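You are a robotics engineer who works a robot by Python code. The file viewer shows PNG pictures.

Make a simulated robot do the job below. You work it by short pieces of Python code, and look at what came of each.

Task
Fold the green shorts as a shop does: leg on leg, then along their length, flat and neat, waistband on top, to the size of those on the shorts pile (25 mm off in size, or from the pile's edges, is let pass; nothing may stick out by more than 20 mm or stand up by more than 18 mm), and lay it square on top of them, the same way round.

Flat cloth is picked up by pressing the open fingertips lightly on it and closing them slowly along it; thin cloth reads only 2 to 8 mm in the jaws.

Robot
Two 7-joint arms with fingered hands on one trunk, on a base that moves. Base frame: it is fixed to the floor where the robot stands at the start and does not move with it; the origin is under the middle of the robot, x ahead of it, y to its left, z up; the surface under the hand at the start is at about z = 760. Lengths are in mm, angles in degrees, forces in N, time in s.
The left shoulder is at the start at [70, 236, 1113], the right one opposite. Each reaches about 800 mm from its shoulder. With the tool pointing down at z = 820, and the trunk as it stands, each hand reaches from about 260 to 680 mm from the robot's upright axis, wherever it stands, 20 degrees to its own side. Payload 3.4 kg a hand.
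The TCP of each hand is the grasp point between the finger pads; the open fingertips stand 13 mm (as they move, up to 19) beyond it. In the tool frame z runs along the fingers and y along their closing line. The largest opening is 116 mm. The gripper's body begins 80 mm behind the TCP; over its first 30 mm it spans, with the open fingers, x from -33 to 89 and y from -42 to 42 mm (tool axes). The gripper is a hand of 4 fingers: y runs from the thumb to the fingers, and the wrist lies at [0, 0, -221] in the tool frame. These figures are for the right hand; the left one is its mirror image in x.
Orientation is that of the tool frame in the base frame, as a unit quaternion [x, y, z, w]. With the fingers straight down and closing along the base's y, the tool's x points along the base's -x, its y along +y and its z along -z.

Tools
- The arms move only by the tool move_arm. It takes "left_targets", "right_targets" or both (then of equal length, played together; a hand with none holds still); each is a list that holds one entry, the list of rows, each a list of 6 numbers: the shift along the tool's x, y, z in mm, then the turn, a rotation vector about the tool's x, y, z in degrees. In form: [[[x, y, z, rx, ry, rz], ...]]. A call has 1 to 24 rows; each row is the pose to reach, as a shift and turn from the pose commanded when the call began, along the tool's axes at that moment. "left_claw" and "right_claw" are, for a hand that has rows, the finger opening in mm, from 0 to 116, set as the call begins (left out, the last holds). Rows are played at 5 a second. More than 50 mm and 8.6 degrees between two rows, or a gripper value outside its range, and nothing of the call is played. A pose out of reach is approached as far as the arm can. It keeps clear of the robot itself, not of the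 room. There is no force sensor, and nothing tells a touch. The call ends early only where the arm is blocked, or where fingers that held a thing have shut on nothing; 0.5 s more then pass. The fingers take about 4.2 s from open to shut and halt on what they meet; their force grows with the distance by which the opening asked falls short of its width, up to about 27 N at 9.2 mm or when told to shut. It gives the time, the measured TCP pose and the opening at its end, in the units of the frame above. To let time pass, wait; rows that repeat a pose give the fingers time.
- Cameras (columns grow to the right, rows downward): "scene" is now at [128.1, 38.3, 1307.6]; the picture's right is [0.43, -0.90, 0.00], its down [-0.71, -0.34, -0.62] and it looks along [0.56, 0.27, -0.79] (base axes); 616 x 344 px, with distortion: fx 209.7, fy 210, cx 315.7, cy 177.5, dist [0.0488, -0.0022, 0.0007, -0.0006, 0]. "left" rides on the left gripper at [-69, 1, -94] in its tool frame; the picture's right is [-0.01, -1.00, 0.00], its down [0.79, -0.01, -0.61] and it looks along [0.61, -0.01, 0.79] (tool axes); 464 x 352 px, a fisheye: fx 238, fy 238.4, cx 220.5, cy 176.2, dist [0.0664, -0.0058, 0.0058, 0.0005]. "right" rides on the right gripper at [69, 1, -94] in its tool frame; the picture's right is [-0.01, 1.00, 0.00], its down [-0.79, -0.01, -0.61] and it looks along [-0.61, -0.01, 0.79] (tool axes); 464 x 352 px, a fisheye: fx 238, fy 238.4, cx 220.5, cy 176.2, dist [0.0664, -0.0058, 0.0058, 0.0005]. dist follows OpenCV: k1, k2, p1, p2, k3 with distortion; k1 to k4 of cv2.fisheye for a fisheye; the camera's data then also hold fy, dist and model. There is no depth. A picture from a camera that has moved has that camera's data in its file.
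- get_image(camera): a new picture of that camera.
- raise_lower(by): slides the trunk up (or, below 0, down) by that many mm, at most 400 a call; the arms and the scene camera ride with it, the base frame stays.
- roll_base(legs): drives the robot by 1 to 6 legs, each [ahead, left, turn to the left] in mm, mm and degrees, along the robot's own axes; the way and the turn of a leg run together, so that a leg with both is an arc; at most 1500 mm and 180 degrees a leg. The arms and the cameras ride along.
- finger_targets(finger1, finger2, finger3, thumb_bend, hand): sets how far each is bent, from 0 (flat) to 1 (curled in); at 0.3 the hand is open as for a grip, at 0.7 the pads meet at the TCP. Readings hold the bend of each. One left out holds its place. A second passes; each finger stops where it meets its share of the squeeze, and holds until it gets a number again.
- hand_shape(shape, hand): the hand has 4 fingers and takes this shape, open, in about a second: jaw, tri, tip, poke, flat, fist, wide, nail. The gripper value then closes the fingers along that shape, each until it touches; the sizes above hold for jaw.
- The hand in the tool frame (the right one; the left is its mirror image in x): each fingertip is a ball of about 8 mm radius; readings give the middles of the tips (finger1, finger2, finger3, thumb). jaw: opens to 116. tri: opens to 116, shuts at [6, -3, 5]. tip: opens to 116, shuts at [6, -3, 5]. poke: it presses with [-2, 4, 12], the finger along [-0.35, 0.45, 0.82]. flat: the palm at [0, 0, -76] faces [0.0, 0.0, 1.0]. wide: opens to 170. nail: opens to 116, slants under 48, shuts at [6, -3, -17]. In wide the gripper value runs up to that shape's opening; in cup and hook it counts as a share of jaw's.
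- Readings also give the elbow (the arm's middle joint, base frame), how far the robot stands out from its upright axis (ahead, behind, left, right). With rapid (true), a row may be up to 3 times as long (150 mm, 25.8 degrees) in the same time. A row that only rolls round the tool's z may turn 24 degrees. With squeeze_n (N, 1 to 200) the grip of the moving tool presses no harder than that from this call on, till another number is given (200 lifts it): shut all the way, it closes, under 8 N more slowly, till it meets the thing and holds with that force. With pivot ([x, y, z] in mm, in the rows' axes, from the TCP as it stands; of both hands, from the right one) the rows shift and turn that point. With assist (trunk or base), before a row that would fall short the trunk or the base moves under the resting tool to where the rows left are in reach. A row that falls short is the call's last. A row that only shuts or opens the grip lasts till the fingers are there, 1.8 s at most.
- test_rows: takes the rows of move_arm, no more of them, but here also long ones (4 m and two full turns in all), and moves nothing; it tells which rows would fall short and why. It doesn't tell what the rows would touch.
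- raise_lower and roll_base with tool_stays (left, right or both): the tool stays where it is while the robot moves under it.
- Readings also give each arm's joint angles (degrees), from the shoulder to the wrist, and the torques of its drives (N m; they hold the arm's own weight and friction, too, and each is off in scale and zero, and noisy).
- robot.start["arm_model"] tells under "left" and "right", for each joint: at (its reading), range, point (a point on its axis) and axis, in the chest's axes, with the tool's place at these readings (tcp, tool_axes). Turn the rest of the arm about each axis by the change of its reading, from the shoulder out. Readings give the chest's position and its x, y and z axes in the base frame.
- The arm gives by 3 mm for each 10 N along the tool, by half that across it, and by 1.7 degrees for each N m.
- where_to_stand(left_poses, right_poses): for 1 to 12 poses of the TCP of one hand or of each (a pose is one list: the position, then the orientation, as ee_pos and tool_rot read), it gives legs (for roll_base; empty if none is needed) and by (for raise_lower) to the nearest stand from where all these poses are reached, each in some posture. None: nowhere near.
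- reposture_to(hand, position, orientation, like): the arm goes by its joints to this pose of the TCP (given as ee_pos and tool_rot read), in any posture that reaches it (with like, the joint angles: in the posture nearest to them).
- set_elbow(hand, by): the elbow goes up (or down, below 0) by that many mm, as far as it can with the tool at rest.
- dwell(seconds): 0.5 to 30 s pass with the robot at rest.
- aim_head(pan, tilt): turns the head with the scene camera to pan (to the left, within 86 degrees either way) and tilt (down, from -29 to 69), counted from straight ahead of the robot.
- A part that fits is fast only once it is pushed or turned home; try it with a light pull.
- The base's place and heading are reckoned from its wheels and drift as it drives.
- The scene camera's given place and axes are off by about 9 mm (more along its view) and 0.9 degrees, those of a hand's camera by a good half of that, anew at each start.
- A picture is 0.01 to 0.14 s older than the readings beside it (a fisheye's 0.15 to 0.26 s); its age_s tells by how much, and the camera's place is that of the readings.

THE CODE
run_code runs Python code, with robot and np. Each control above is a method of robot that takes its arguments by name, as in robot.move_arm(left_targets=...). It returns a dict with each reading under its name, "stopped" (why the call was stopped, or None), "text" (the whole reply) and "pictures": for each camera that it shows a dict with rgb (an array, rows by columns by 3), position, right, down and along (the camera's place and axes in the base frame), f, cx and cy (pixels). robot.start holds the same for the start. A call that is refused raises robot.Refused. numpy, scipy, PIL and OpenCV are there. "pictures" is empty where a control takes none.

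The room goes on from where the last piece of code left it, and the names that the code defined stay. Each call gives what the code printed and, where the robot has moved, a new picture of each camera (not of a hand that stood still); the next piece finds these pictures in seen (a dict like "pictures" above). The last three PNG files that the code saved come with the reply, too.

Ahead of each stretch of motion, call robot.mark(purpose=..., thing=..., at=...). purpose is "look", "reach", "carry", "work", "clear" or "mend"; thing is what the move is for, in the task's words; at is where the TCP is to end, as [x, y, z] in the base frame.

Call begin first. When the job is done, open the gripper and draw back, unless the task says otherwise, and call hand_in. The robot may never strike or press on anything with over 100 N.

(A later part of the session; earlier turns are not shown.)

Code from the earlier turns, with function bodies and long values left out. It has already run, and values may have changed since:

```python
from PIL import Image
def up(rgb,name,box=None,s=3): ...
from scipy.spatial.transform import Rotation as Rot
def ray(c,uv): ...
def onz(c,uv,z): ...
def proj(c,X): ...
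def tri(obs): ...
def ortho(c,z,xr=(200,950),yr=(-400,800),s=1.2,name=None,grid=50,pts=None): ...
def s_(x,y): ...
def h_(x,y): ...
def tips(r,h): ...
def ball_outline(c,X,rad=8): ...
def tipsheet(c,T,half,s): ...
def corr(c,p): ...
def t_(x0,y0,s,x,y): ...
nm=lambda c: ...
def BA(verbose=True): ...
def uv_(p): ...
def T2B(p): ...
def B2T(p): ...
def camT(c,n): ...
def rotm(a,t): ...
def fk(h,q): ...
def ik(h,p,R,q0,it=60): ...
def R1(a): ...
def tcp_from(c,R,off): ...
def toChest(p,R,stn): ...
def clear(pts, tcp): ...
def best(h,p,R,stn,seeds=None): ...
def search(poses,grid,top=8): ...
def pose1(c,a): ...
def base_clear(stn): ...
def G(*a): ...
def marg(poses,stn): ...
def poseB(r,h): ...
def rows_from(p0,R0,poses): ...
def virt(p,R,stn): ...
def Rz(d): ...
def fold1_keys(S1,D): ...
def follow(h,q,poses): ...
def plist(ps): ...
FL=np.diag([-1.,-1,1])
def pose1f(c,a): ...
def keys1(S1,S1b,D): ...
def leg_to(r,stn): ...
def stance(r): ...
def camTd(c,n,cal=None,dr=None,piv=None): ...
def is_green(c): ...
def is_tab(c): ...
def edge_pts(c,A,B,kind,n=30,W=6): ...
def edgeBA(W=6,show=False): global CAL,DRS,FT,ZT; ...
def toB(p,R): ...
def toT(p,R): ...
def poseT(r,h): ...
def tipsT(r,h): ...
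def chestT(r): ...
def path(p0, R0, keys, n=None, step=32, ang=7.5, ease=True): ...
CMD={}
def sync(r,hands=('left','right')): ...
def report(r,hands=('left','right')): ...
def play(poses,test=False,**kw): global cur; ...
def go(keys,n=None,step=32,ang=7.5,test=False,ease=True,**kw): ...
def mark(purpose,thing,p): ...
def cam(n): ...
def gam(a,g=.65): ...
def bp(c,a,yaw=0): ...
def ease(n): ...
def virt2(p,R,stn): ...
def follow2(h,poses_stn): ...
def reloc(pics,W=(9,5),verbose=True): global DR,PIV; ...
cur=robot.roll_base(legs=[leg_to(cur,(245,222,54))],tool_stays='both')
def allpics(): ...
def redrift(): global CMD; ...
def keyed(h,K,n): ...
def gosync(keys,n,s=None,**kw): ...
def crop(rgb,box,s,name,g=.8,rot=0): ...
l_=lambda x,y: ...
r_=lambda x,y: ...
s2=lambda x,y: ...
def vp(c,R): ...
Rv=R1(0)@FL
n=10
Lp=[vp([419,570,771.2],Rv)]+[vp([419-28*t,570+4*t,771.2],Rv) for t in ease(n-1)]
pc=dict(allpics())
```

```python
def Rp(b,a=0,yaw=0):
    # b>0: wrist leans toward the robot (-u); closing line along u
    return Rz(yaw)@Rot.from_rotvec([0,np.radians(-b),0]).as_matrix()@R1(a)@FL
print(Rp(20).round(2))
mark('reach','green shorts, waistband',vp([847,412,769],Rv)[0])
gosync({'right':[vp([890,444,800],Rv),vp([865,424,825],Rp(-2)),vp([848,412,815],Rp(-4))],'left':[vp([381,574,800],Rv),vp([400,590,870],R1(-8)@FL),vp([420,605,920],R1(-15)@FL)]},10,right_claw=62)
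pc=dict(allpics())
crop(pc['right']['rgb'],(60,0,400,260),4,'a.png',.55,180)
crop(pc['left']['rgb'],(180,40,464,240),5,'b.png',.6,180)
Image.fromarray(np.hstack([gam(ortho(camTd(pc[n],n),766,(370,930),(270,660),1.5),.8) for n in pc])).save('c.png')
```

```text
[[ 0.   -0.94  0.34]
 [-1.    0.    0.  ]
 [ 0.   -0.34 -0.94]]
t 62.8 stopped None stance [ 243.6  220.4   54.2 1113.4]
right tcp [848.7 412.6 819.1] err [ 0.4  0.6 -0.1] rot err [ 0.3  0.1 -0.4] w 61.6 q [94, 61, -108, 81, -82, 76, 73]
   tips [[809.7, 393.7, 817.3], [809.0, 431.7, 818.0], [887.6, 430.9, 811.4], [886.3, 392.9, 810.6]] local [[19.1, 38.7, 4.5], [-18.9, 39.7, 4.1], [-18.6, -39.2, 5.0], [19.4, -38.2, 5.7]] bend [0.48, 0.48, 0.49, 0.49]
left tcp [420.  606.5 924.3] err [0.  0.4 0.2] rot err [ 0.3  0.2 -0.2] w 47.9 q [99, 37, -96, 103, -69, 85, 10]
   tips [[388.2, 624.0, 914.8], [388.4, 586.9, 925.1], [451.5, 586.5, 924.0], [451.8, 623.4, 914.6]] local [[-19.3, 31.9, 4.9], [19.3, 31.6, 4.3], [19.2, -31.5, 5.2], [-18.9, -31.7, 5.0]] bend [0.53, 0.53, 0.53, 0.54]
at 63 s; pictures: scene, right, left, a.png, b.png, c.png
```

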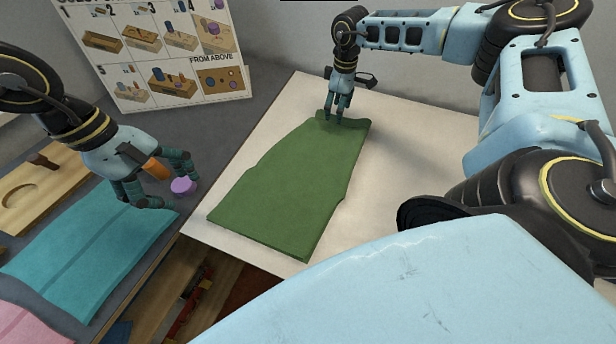

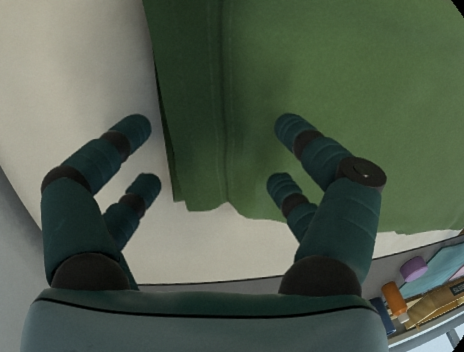

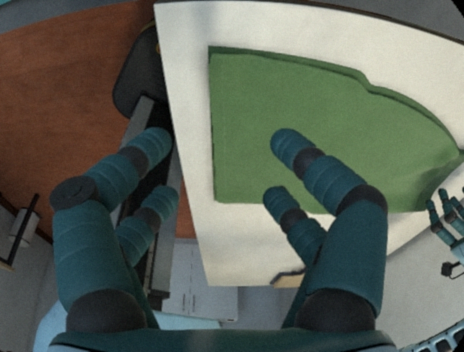

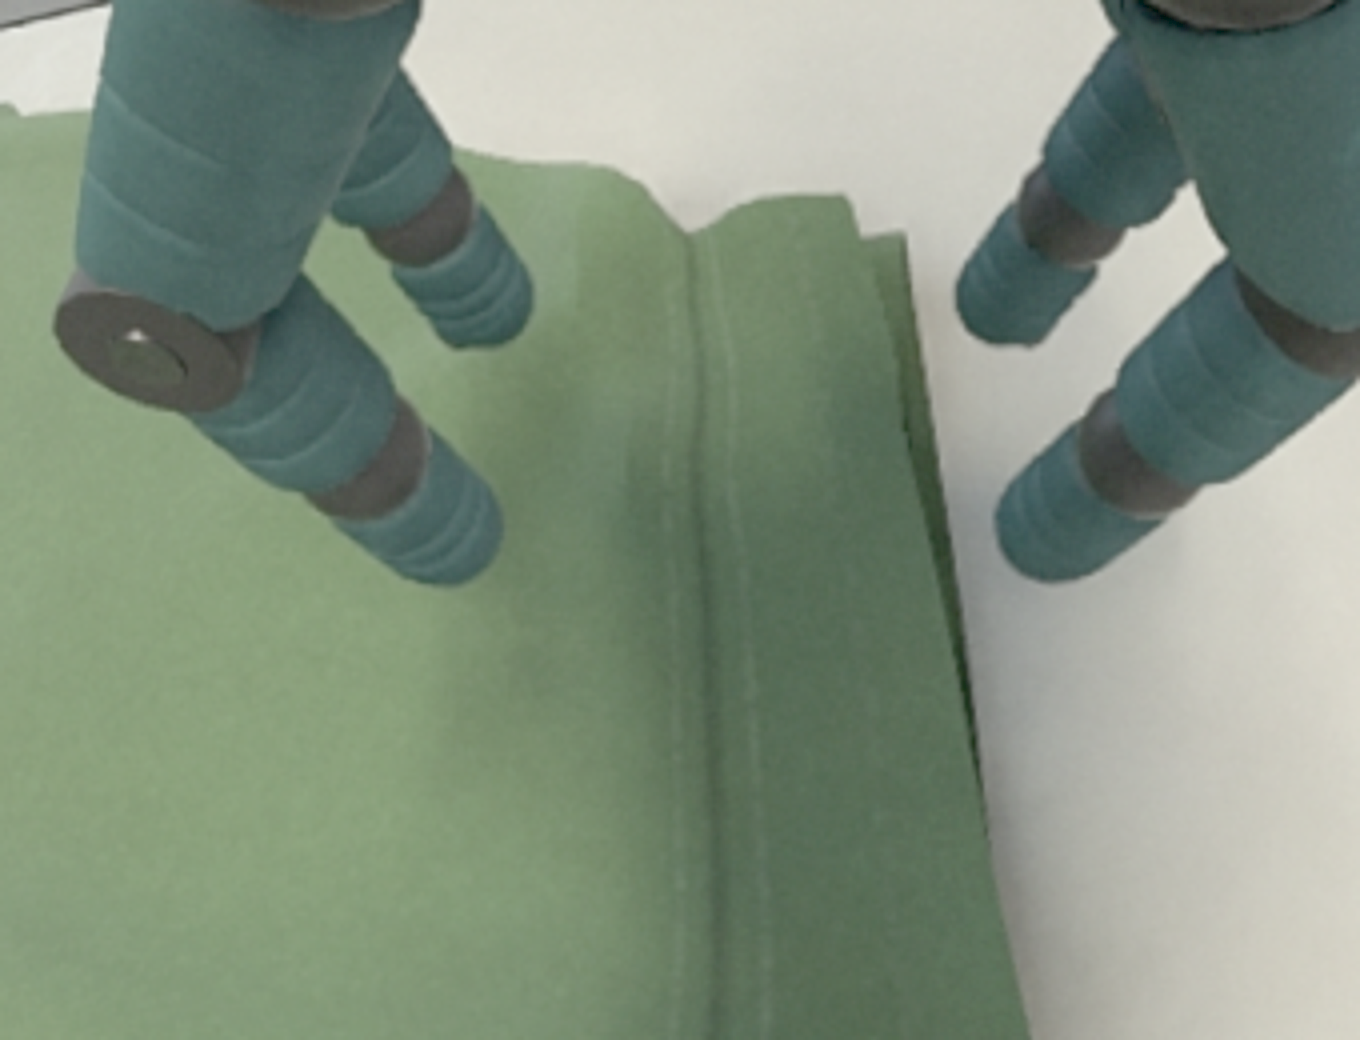

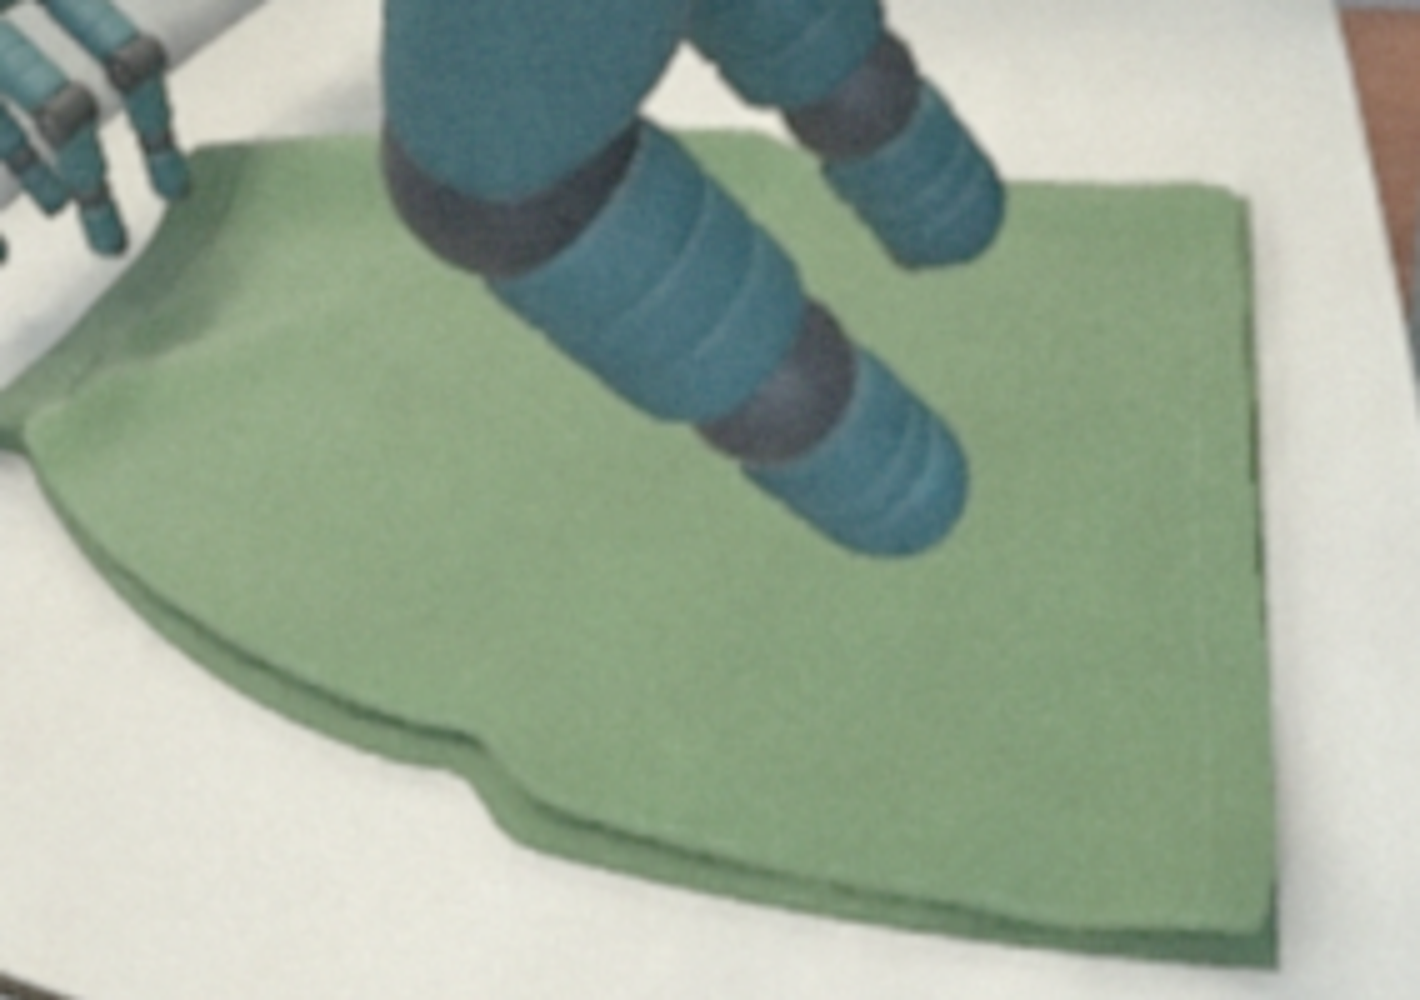

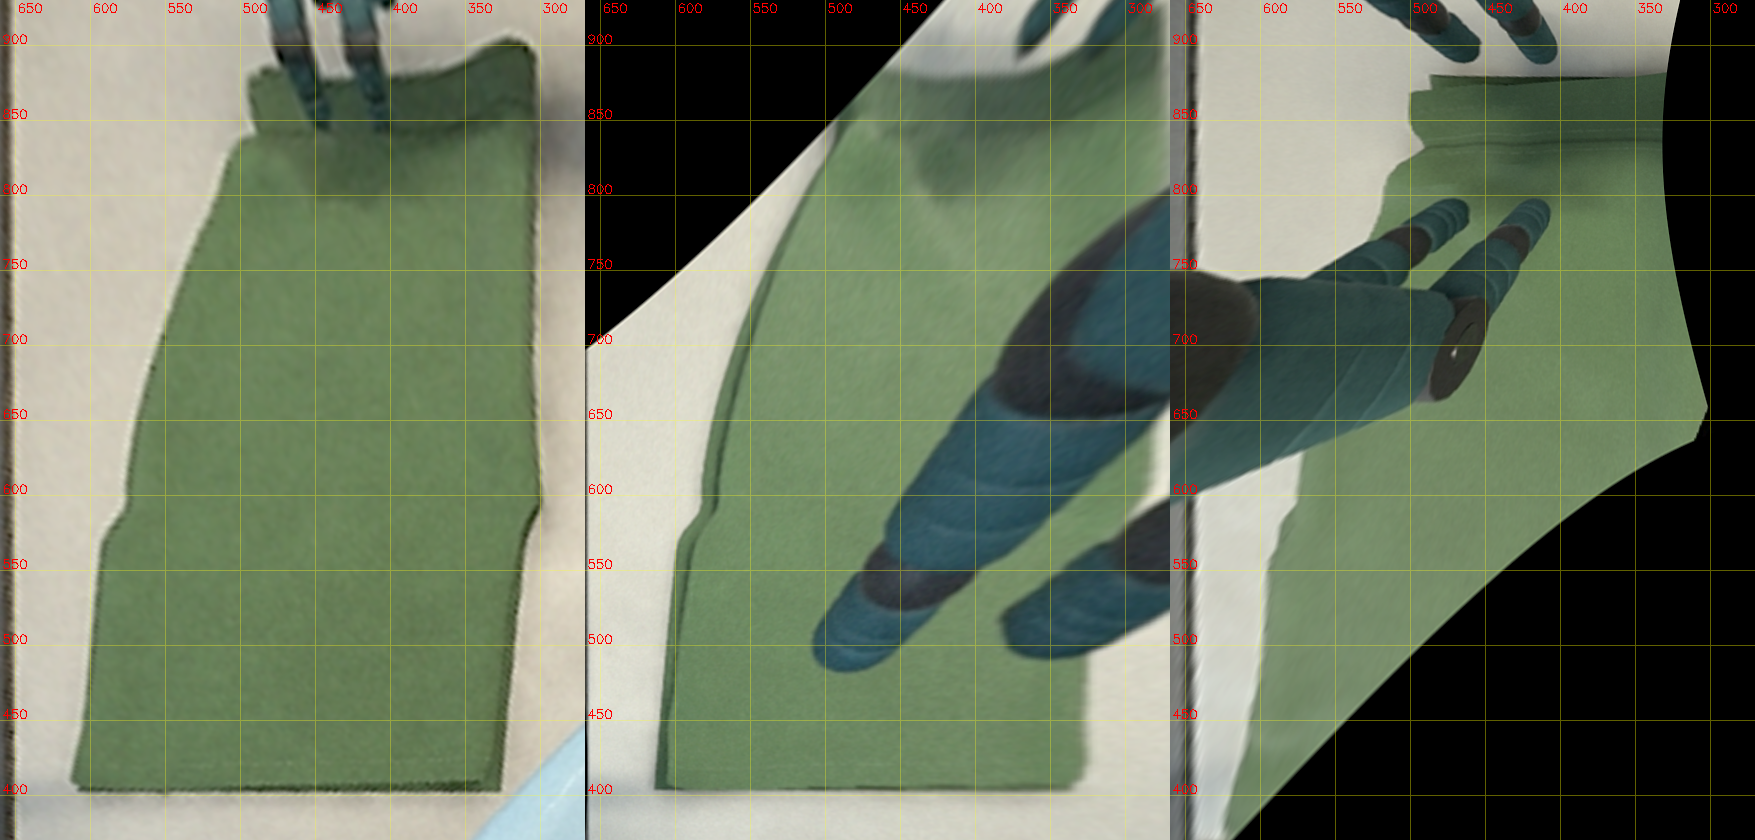

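```python
go({'right':[vp([845.5,412,769.0],Rp(-3.3))]},n=5)
print(cur['right_joint torques'])
crop(robot.get_image(camera='right')['pictures']['right']['rgb'],(60,0,400,260),4,'a.png',.55,180)
```

```text
t 64.4 stopped None stance [ 243.6  220.3   54.2 1113.6]
right tcp [846.3 412.5 775.3] err [0.5 0.5 2.1] rot err [ 0.1 -0.2 -0.5] w 61.2 q [89, 59, -110, 80, -84, 70, 73]
   tips [[807.2, 393.7, 772.8], [806.5, 431.7, 773.4], [884.0, 431.2, 768.2], [884.8, 393.1, 768.4]] local [[19.1, 38.7, 4.5], [-18.9, 39.7, 4.1], [-19.0, -37.9, 5.1], [19.1, -39.0, 4.8]] bend [0.48, 0.49, 0.49, 0.49]
[9.58, -1.0, 4.17, 0.59, 0.12, -0.43, 0.01]
at 64 s; pictures: scene, right, a.png
```

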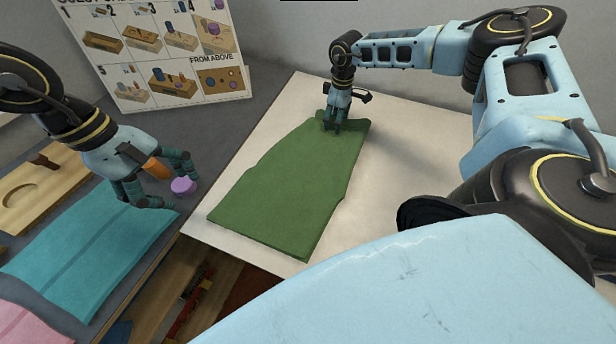

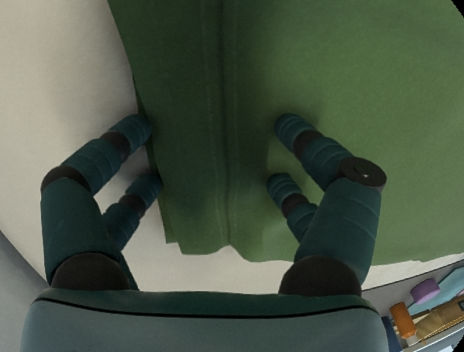

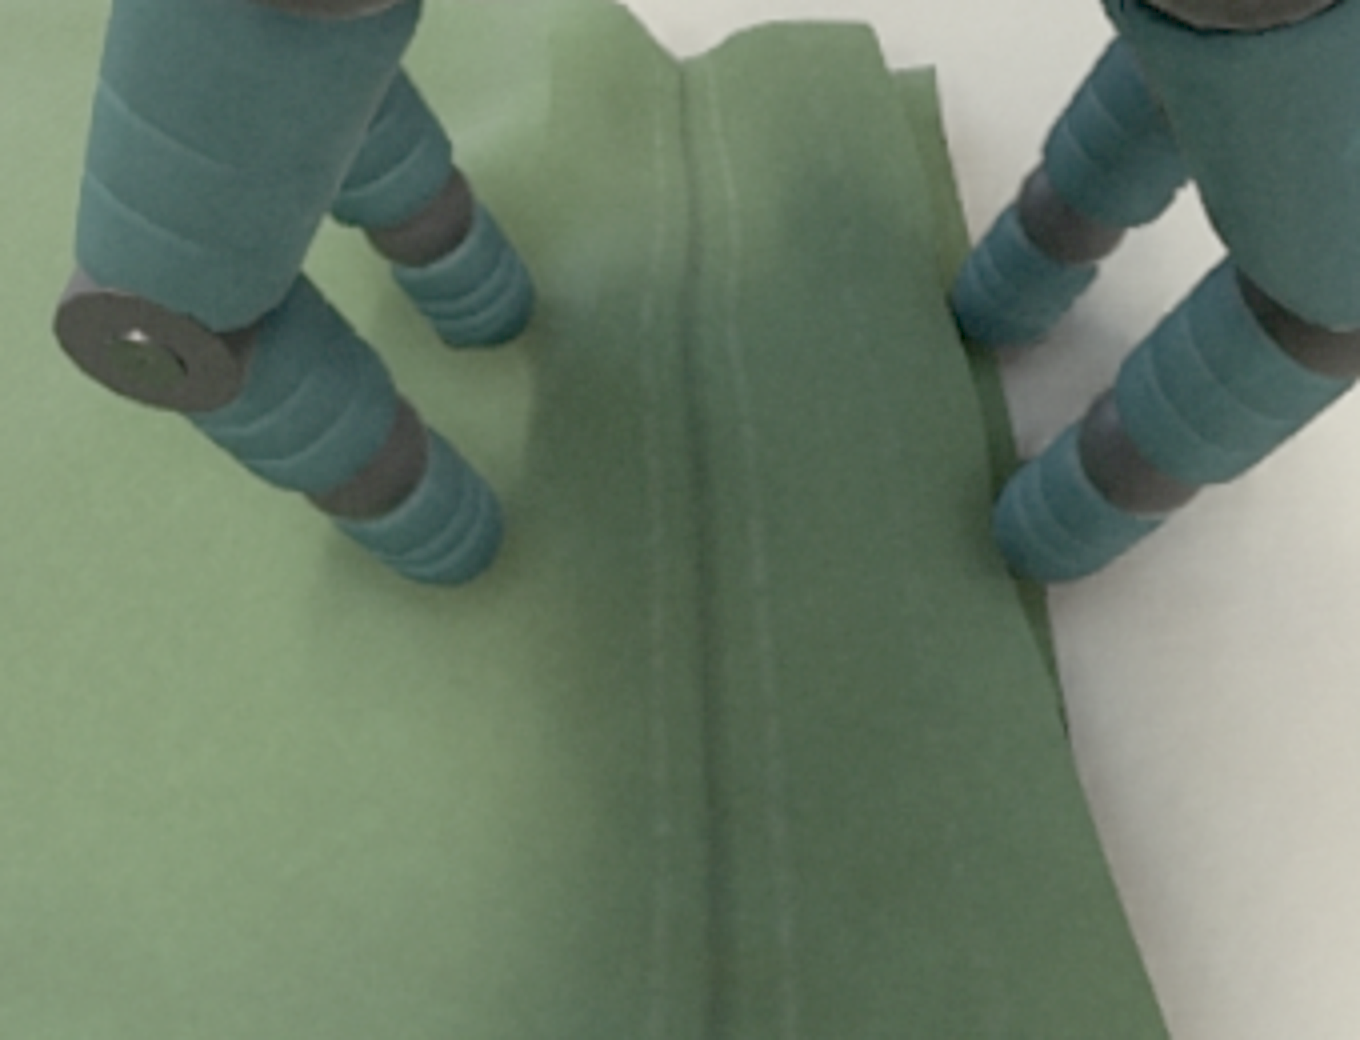

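```python
ps=[]
for i in range(12):
    s=min(24,2.7*(i+1));ps.append(vp([845.5-s,412,769.3+.5*s/24],Rp(-(3.3+3*(s/24)**2))))
play({'right':ps},right_claw=0)
pc=dict(allpics())
crop(pc['right']['rgb'],(60,0,400,260),4,'a.png',.55,180)
crop(pc['scene']['rgb'],(280,85,400,185),10,'b.png')
crop(pc['left']['rgb'],(380,110,464,230),9,'c.png',.6,180)
```

```text
t 67.5 stopped None stance [ 243.6  220.4   54.2 1113.3]
right tcp [822.1 413.2 776.2] err [0.1 1.2 2.2] rot err [ 0.4 -0.1 -0.3] w 9.9 q [90, 60, -111, 83, -81, 70, 75]
   tips [[809.2, 394.3, 773.7], [809.8, 432.7, 772.7], [832.3, 432.1, 770.8], [832.6, 395.6, 771.2]] local [[19.0, 12.5, 3.8], [-19.4, 11.9, 5.0], [-18.9, -10.6, 4.4], [17.6, -11.1, 3.7]] bend [0.67, 0.67, 0.68, 0.67]
at 68 s; pictures: scene, right, a.png, b.png, c.png
```

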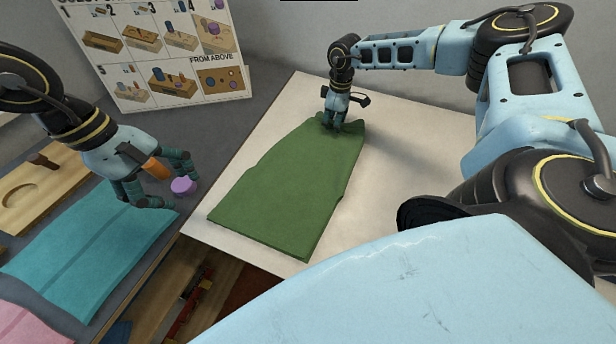

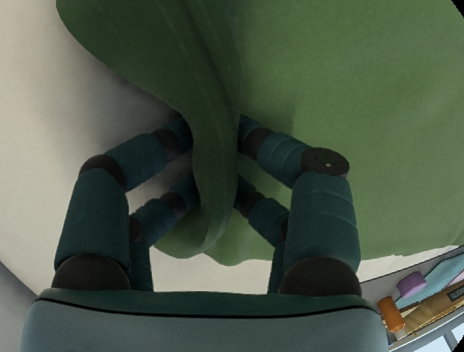

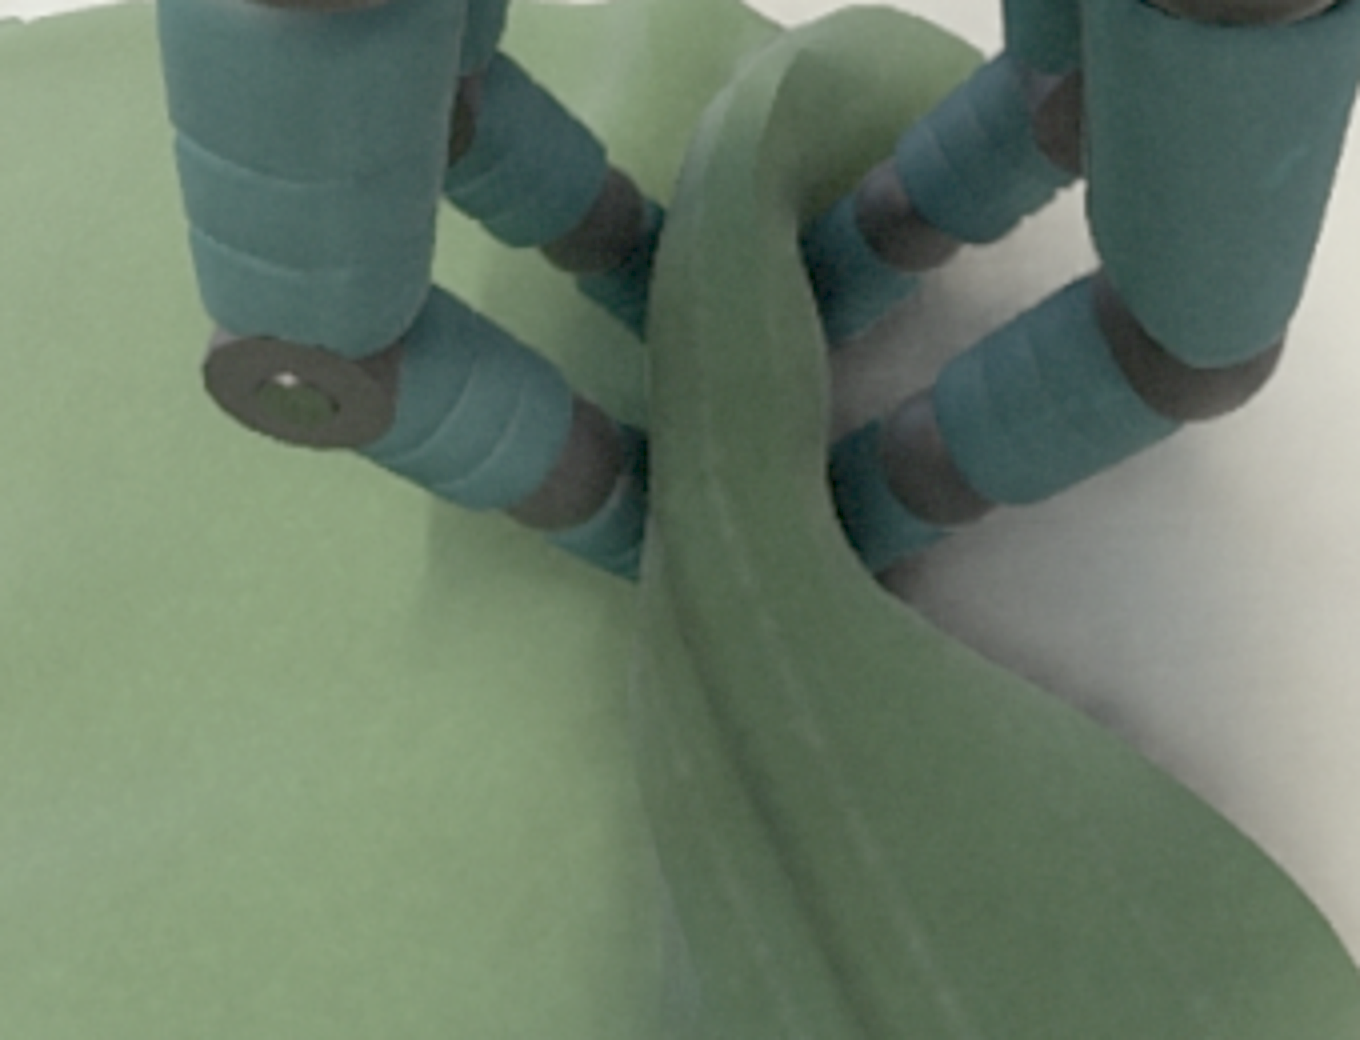

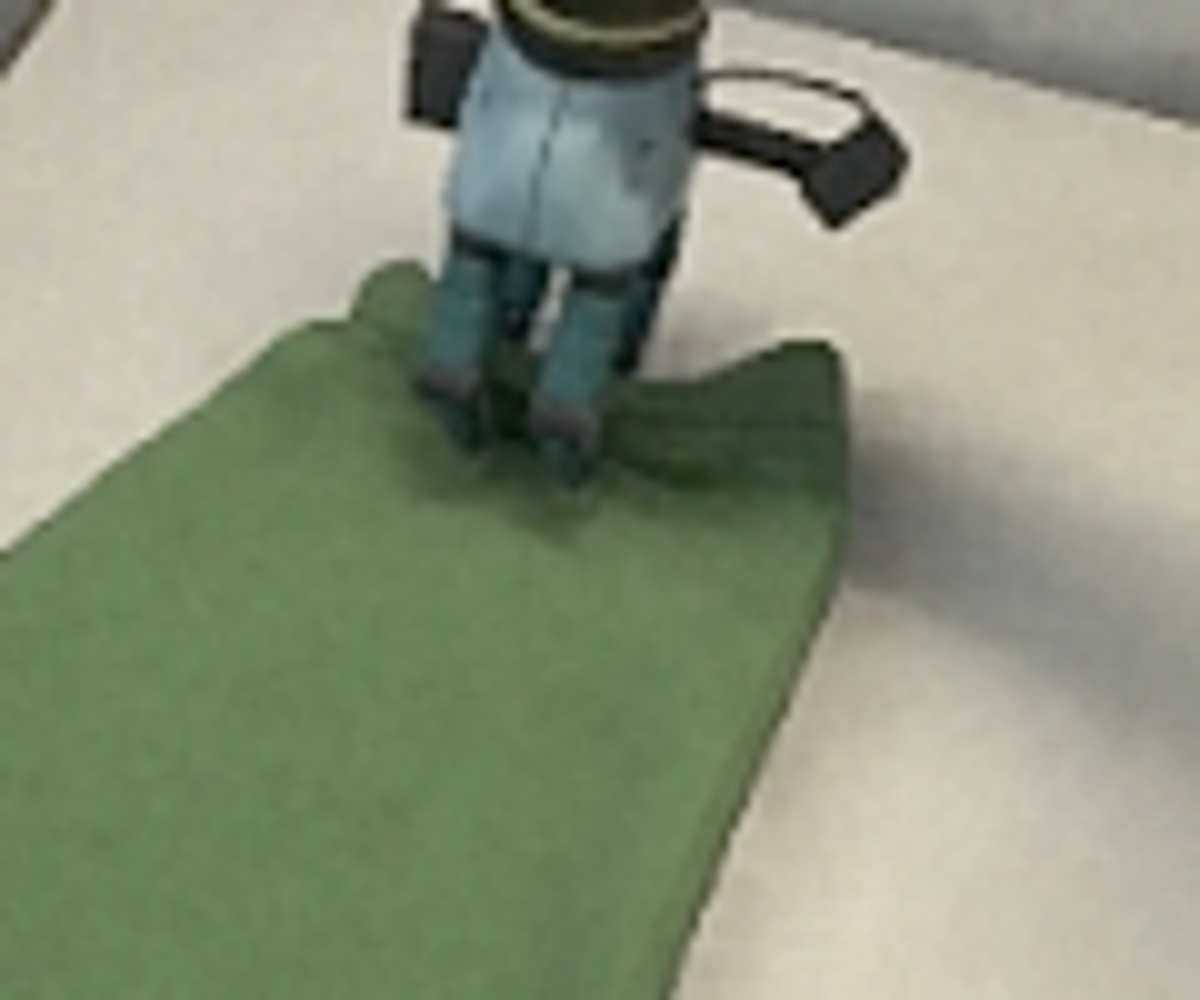

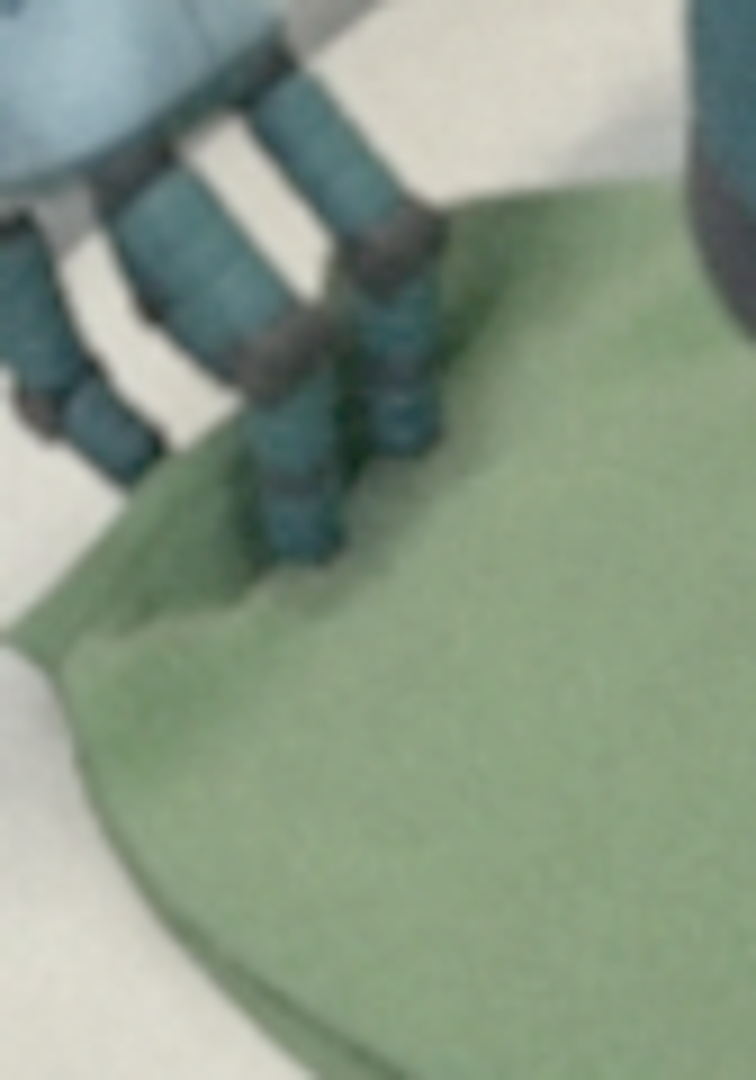

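```python
K1=[vp([800,412,795],Rp(0)),vp([750,412,845],Rp(13)),vp([705,412,885],Rp(26))]
K2=[vp([450,412,845],Rp(42)),vp([396,412,802],Rp(52))]
s0=stance(cur);Sx=(s0[0]-200,s0[1],s0[2],1113)
follow2('right',[(k,s0) for k in K1]+[(k,Sx) for k in K2]+[(vp([330,412,850],Rp(45)),Sx)])
mark('work','green shorts, waistband over the legs',K2[-1][0])
gosync({'right':K1},10)
pc=dict(allpics())
crop(pc['scene']['rgb'],(190,80,410,280),5.5,'b.png')
crop(pc['left']['rgb'],(180,40,464,260),5,'c.png',.6,180)
```

```text
[  92   62 -109   94  -90   73   86] 0.0 322 1110
   [  94   64 -103  115 -105   84  107] 0.0 281 1115
   [  97   58 -102  128 -113   97  124] 0.0 224 1126
   [  93   37 -114  131 -124  108  149] 0.0 169 1114
   [  89   14 -124  122 -121  113  168] 0.5 123 1092
   [  95    8 -114  126 -105  113  170] 11.7 95 1125
every row is in reach
t 70.4 stopped None stance [ 243.6  220.4   54.2 1111.8]
right tcp [703.2 412.5 888.7] err [ 0.   0.5 -0.1] rot err [ 0.2  0.1 -0.1] w 10.3 q [108, 57, -113, 130, -109, 93, 126]
   tips [[694.8, 394.6, 881.1], [696.8, 431.3, 882.7], [714.7, 431.4, 889.5], [712.5, 394.0, 890.3]] local [[17.9, 10.8, 3.1], [-18.8, 8.4, 2.7], [-18.9, -10.6, 4.4], [18.5, -9.2, 2.6]] bend [0.69, 0.7, 0.68, 0.67]
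at 71 s; pictures: scene, right, b.png, c.png
```

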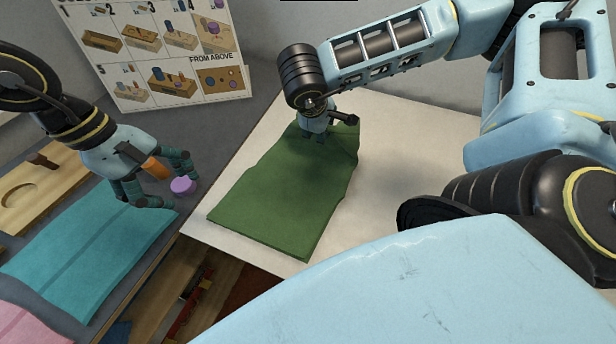

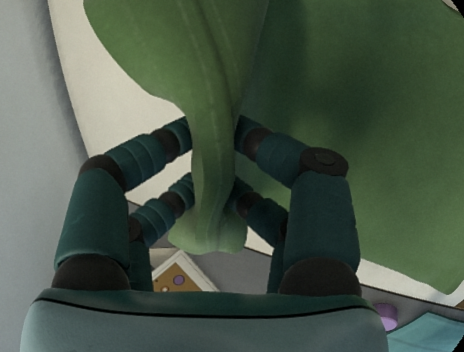

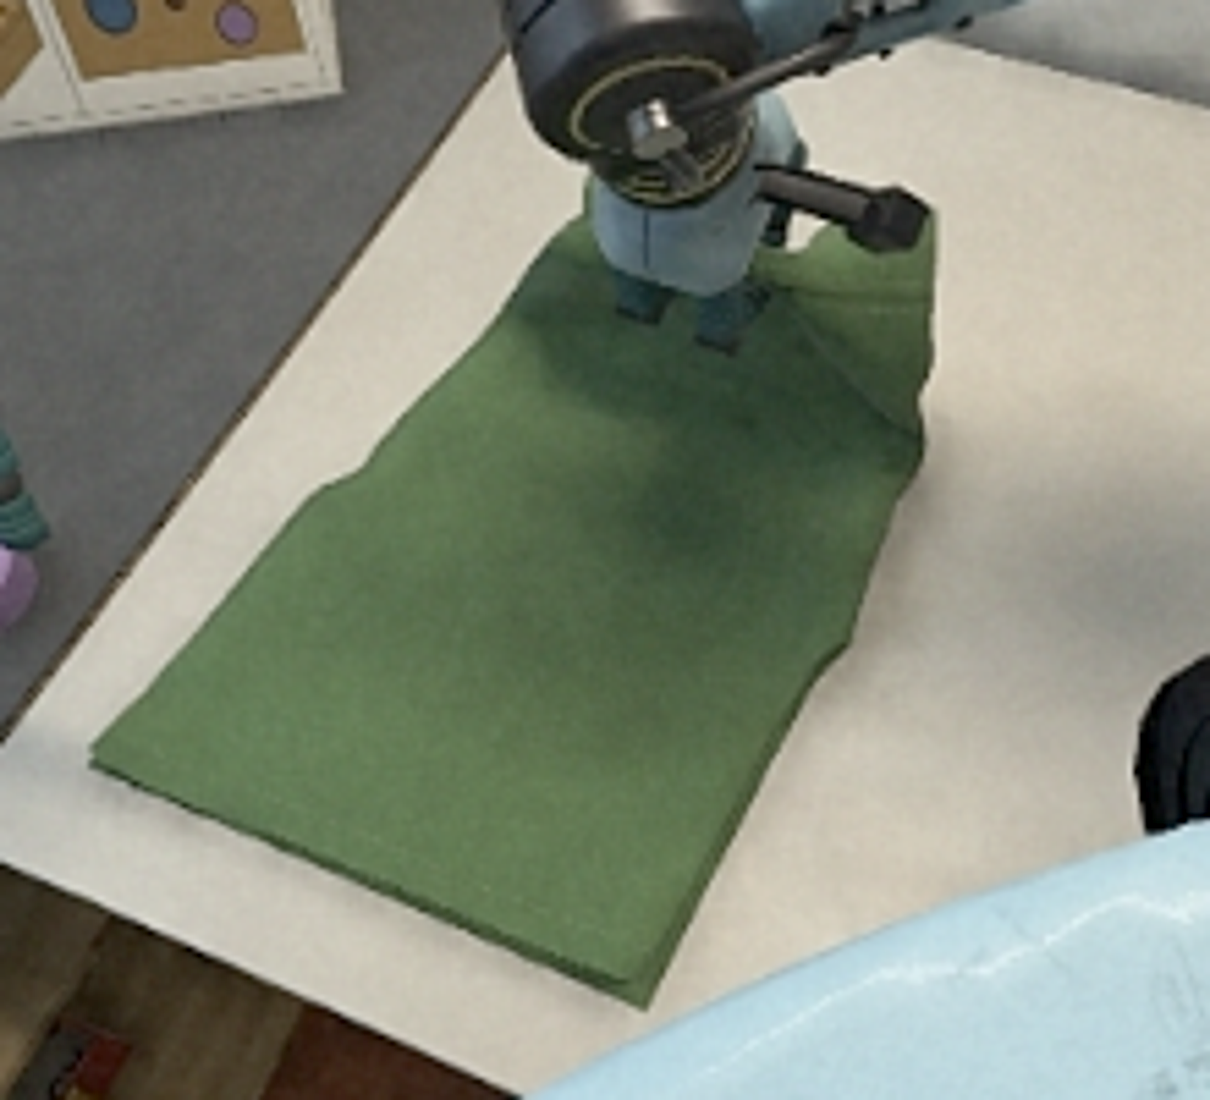

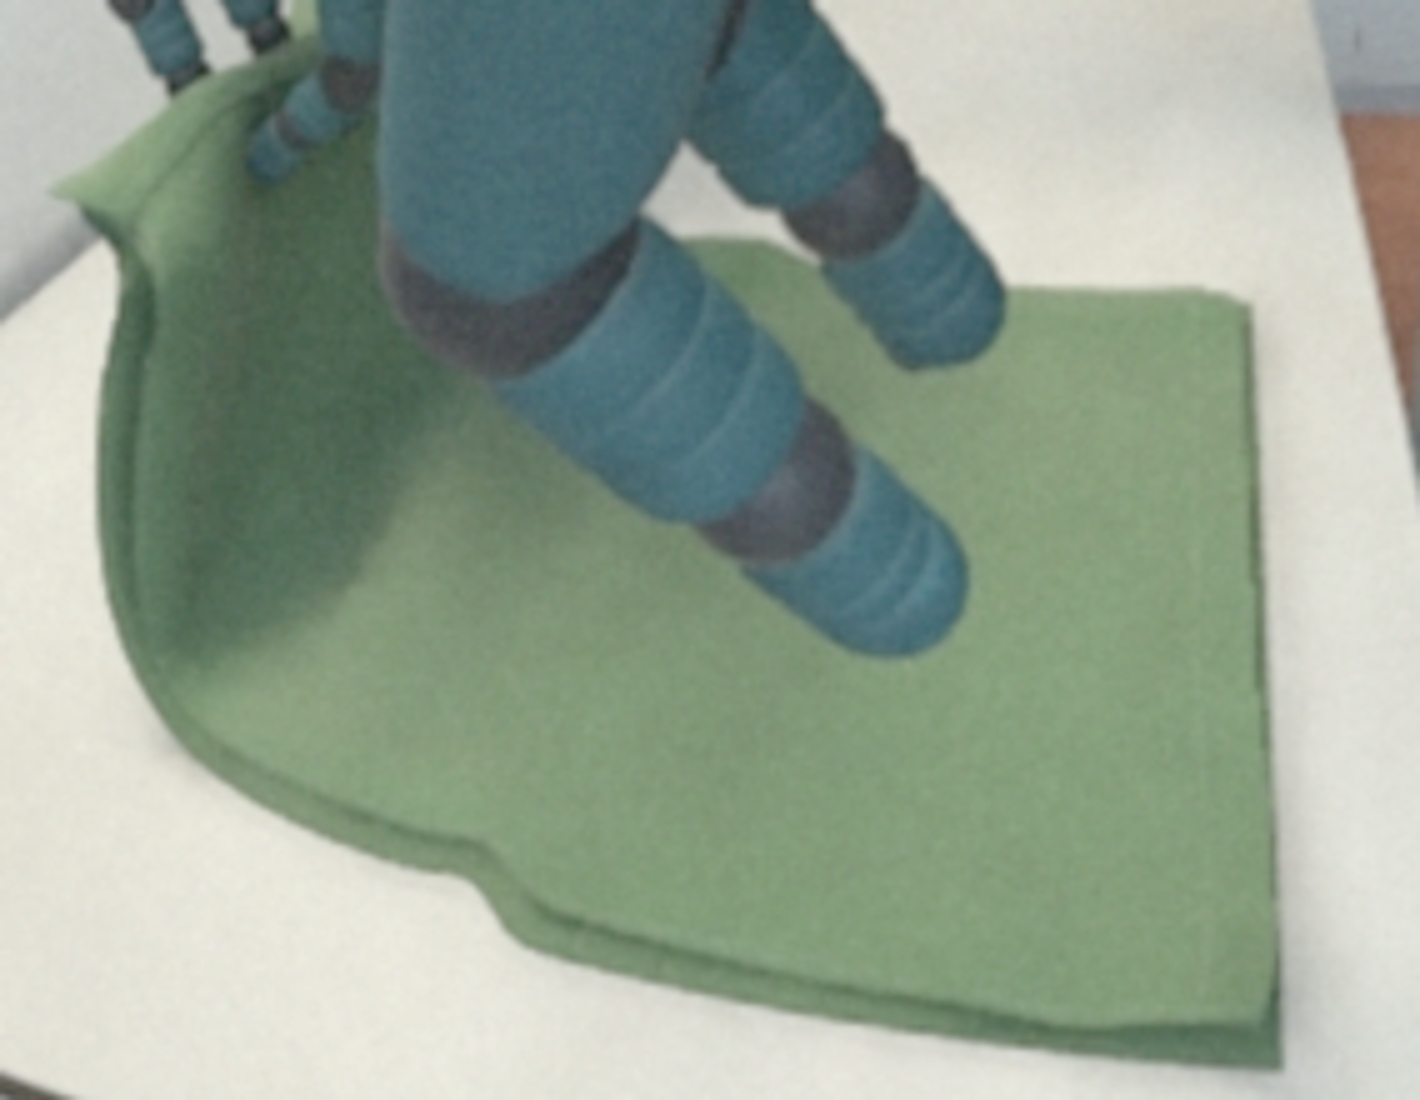

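```python
KA=[vp([668,412,930],Rp(27)),vp([632,412,972],Rp(28))]
K2=[vp([590,412,962],Rp(32)),vp([495,412,878],Rp(43)),vp([400,412,803],Rp(54))]
s0=stance(cur)
for Sx in [(-20,310,10,1113),(-30,290,18,1113)]:
    Sm=tuple((np.array(s0)+Sx)/2);print(Sx)
    follow2('right',[(k,s0) for k in KA]+[(KA[-1],Sm),(KA[-1],Sx)]+[(k,Sx) for k in K2]+[(vp([335,412,850],Rp(45)),Sx)])
    follow2('left',[(CMD['left'],Sm),(CMD['left'],Sx)])
```

```text
(-20, 310, 10, 1113)
   [ 111   52 -107  131 -101   99  131] 0.0 198 1174
   [ 119   45 -105  132  -90  102  137] 0.0 176 1208
   [ 114   33 -107  106  -99   88  103] 0.0 239 1206
   [ 102   -1 -100   49  -99   76   62] 0.0 208 1164
   [ 104    6 -102   71 -105   76   78] 0.0 220 1173
   [ 100    7 -112   99 -126   80  111] 0.0 215 1153
   [  90   -6 -123  107 -141   95  136] 0.0 117 1099
   [  96   -6 -112  117 -127   99  137] 0.0 75 1132
right hand would fall short: row 6, 7, 8 (row 6: the arm would meet the other arm; short by 39.0 mm and 3.0 degrees; another posture of the arm reaches the last pose; with assist the robot looks for a place from which the rows are in reach)
   [ 99  45 -97 101 -70  82  22] 0.0 275 1144
   [ 97  56 -95  96 -73  83  29] 0.0 305 1134
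every row is in reach
(-30, 290, 18, 1113)
   [ 111   52 -107  131 -101   99  131] 0.0 198 1174
   [ 119   45 -105  132  -90  102  137] 0.0 176 1208
   [ 115   38 -108  108  -99   89  104] 0.0 244 1203
   [ 103    9 -102   57 -100   77   67] 0.0 227 1168
   [ 105   15 -104   76 -106   78   81] 0.0 237 1175
   [ 100   14 -113  102 -126   83  114] 0.0 222 1151
   [  91   -1 -123  108 -139   97  139] 0.0 138 1100
   [  97   -2 -113  117 -124  100  140] 0.0 98 1136
every row is in reach
   [ 98  38 -97  94 -69  83  18] 0.0 274 1145
   [ 97  40 -96  81 -70  84  21] 0.0 287 1139
every row is in reach
at 71 s; pictures: scene
```

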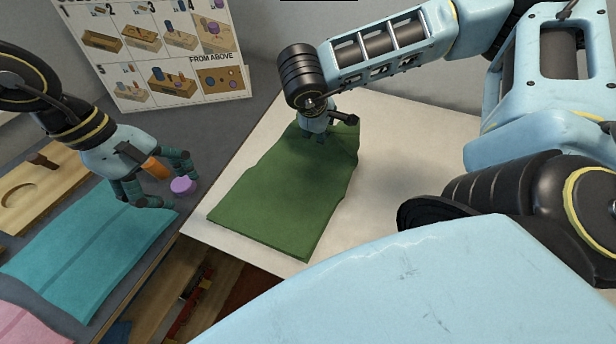

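```python
gosync({'right':KA},6)
cur=robot.roll_base(legs=[leg_to(cur,(-20,290,15))],tool_stays='both');report(cur);sync(cur)
cur=robot.aim_head(pan=-6,tilt=52)
pc=redrift();sync(cur);report(cur)
crop(pc['left']['rgb'],(180,40,464,260),5,'c.png',.6,180)
```

```text
t 72.3 stopped None stance [ 243.6  220.4   54.2 1112.7]
right tcp [629.8 412.6 975.3] err [-0.3  0.6 -0.4] rot err [ 0.1  0.2 -0.2] w 10.3 q [117, 46, -103, 134, -90, 103, 138]
   tips [[621.6, 394.8, 967.5], [623.6, 431.5, 969.0], [641.2, 431.5, 976.4], [639.0, 394.1, 977.2]] local [[17.9, 10.8, 3.1], [-18.8, 8.4, 2.7], [-18.9, -10.6, 4.4], [18.5, -9.2, 2.6]] bend [0.69, 0.7, 0.68, 0.67]
t 78.6 stopped None stance [ -15.7  296.1   14.1 1113.4]
left tcp [427.1 604.2 924. ] err [ 7.1 -1.9 -0.1] rot err [ 0.1  0.1 -1.3] w 47.9 q [100, 49, -98, 91, -70, 82, 25]
   tips [[395.6, 622.3, 914.4], [395.1, 585.2, 924.9], [458.2, 583.6, 923.8], [459.2, 620.5, 914.2]] local [[-19.3, 31.9, 4.9], [19.3, 31.6, 4.3], [19.2, -31.5, 5.2], [-18.9, -31.7, 5.0]] bend [0.53, 0.53, 0.53, 0.54]
right tcp [635.4 407.4 975.2] err [ 5.4 -4.6 -0.5] rot err [-0.  -0.1 -1. ] w 10.3 q [103, 7, -101, 59, -100, 78, 69]
   tips [[627.0, 389.6, 967.4], [629.6, 426.3, 968.9], [647.2, 426.1, 976.3], [644.4, 388.7, 977.2]] local [[17.9, 10.8, 3.1], [-18.8, 8.4, 2.7], [-18.9, -10.6, 4.4], [18.5, -9.2, 2.6]] bend [0.69, 0.7, 0.68, 0.67]
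drift [ 0.2   3.31 -0.27] [('scene', 'tab_nr', 'tab_nl', 32), ('scene', 'tab_nl', 'tab_fl', 40), ('scene', 'tab_fl', 'tab_fr', 16), ('left', 'tab_nr', 'tab_nl', 40), ('left', 'tab_nl', 'tab_fl', 9), ('left', 'tab_fl', 'tab_fr', 4), ('left', 'tab_fr', 'tab_nr', 24), ('right', 'tab_nl', 'tab_fl', 8), ('right', 'tab_fl', 'tab_fr', 13)] med 0.29
t 80.0 stopped None stance [ -15.6  296.1   14.1 1113.4]
left tcp [426.2 604.5 923.9] err [0. 0. 0.] rot err [0. 0. 0.] w 47.9 q [100, 49, -98, 91, -70, 82, 25]
   tips [[394.7, 622.6, 914.3], [394.2, 585.5, 924.8], [457.3, 583.9, 923.7], [458.3, 620.8, 914.1]] local [[-19.3, 31.9, 4.9], [19.3, 31.6, 4.3], [19.2, -31.5, 5.2], [-18.9, -31.7, 5.0]] bend [0.53, 0.53, 0.53, 0.54]
right tcp [633.9 407.  975.3] err [0. 0. 0.] rot err [0. 0. 0.] w 10.3 q [103, 7, -101, 59, -100, 78, 69]
   tips [[625.5, 389.3, 967.4], [628.1, 425.9, 969.0], [645.7, 425.7, 976.5], [642.9, 388.3, 977.3]] local [[17.9, 10.8, 3.1], [-18.8, 8.4, 2.7], [-18.9, -10.6, 4.4], [18.5, -9.2, 2.6]] bend [0.69, 0.7, 0.68, 0.67]
at 80 s; pictures: scene, right, left, c.png
```

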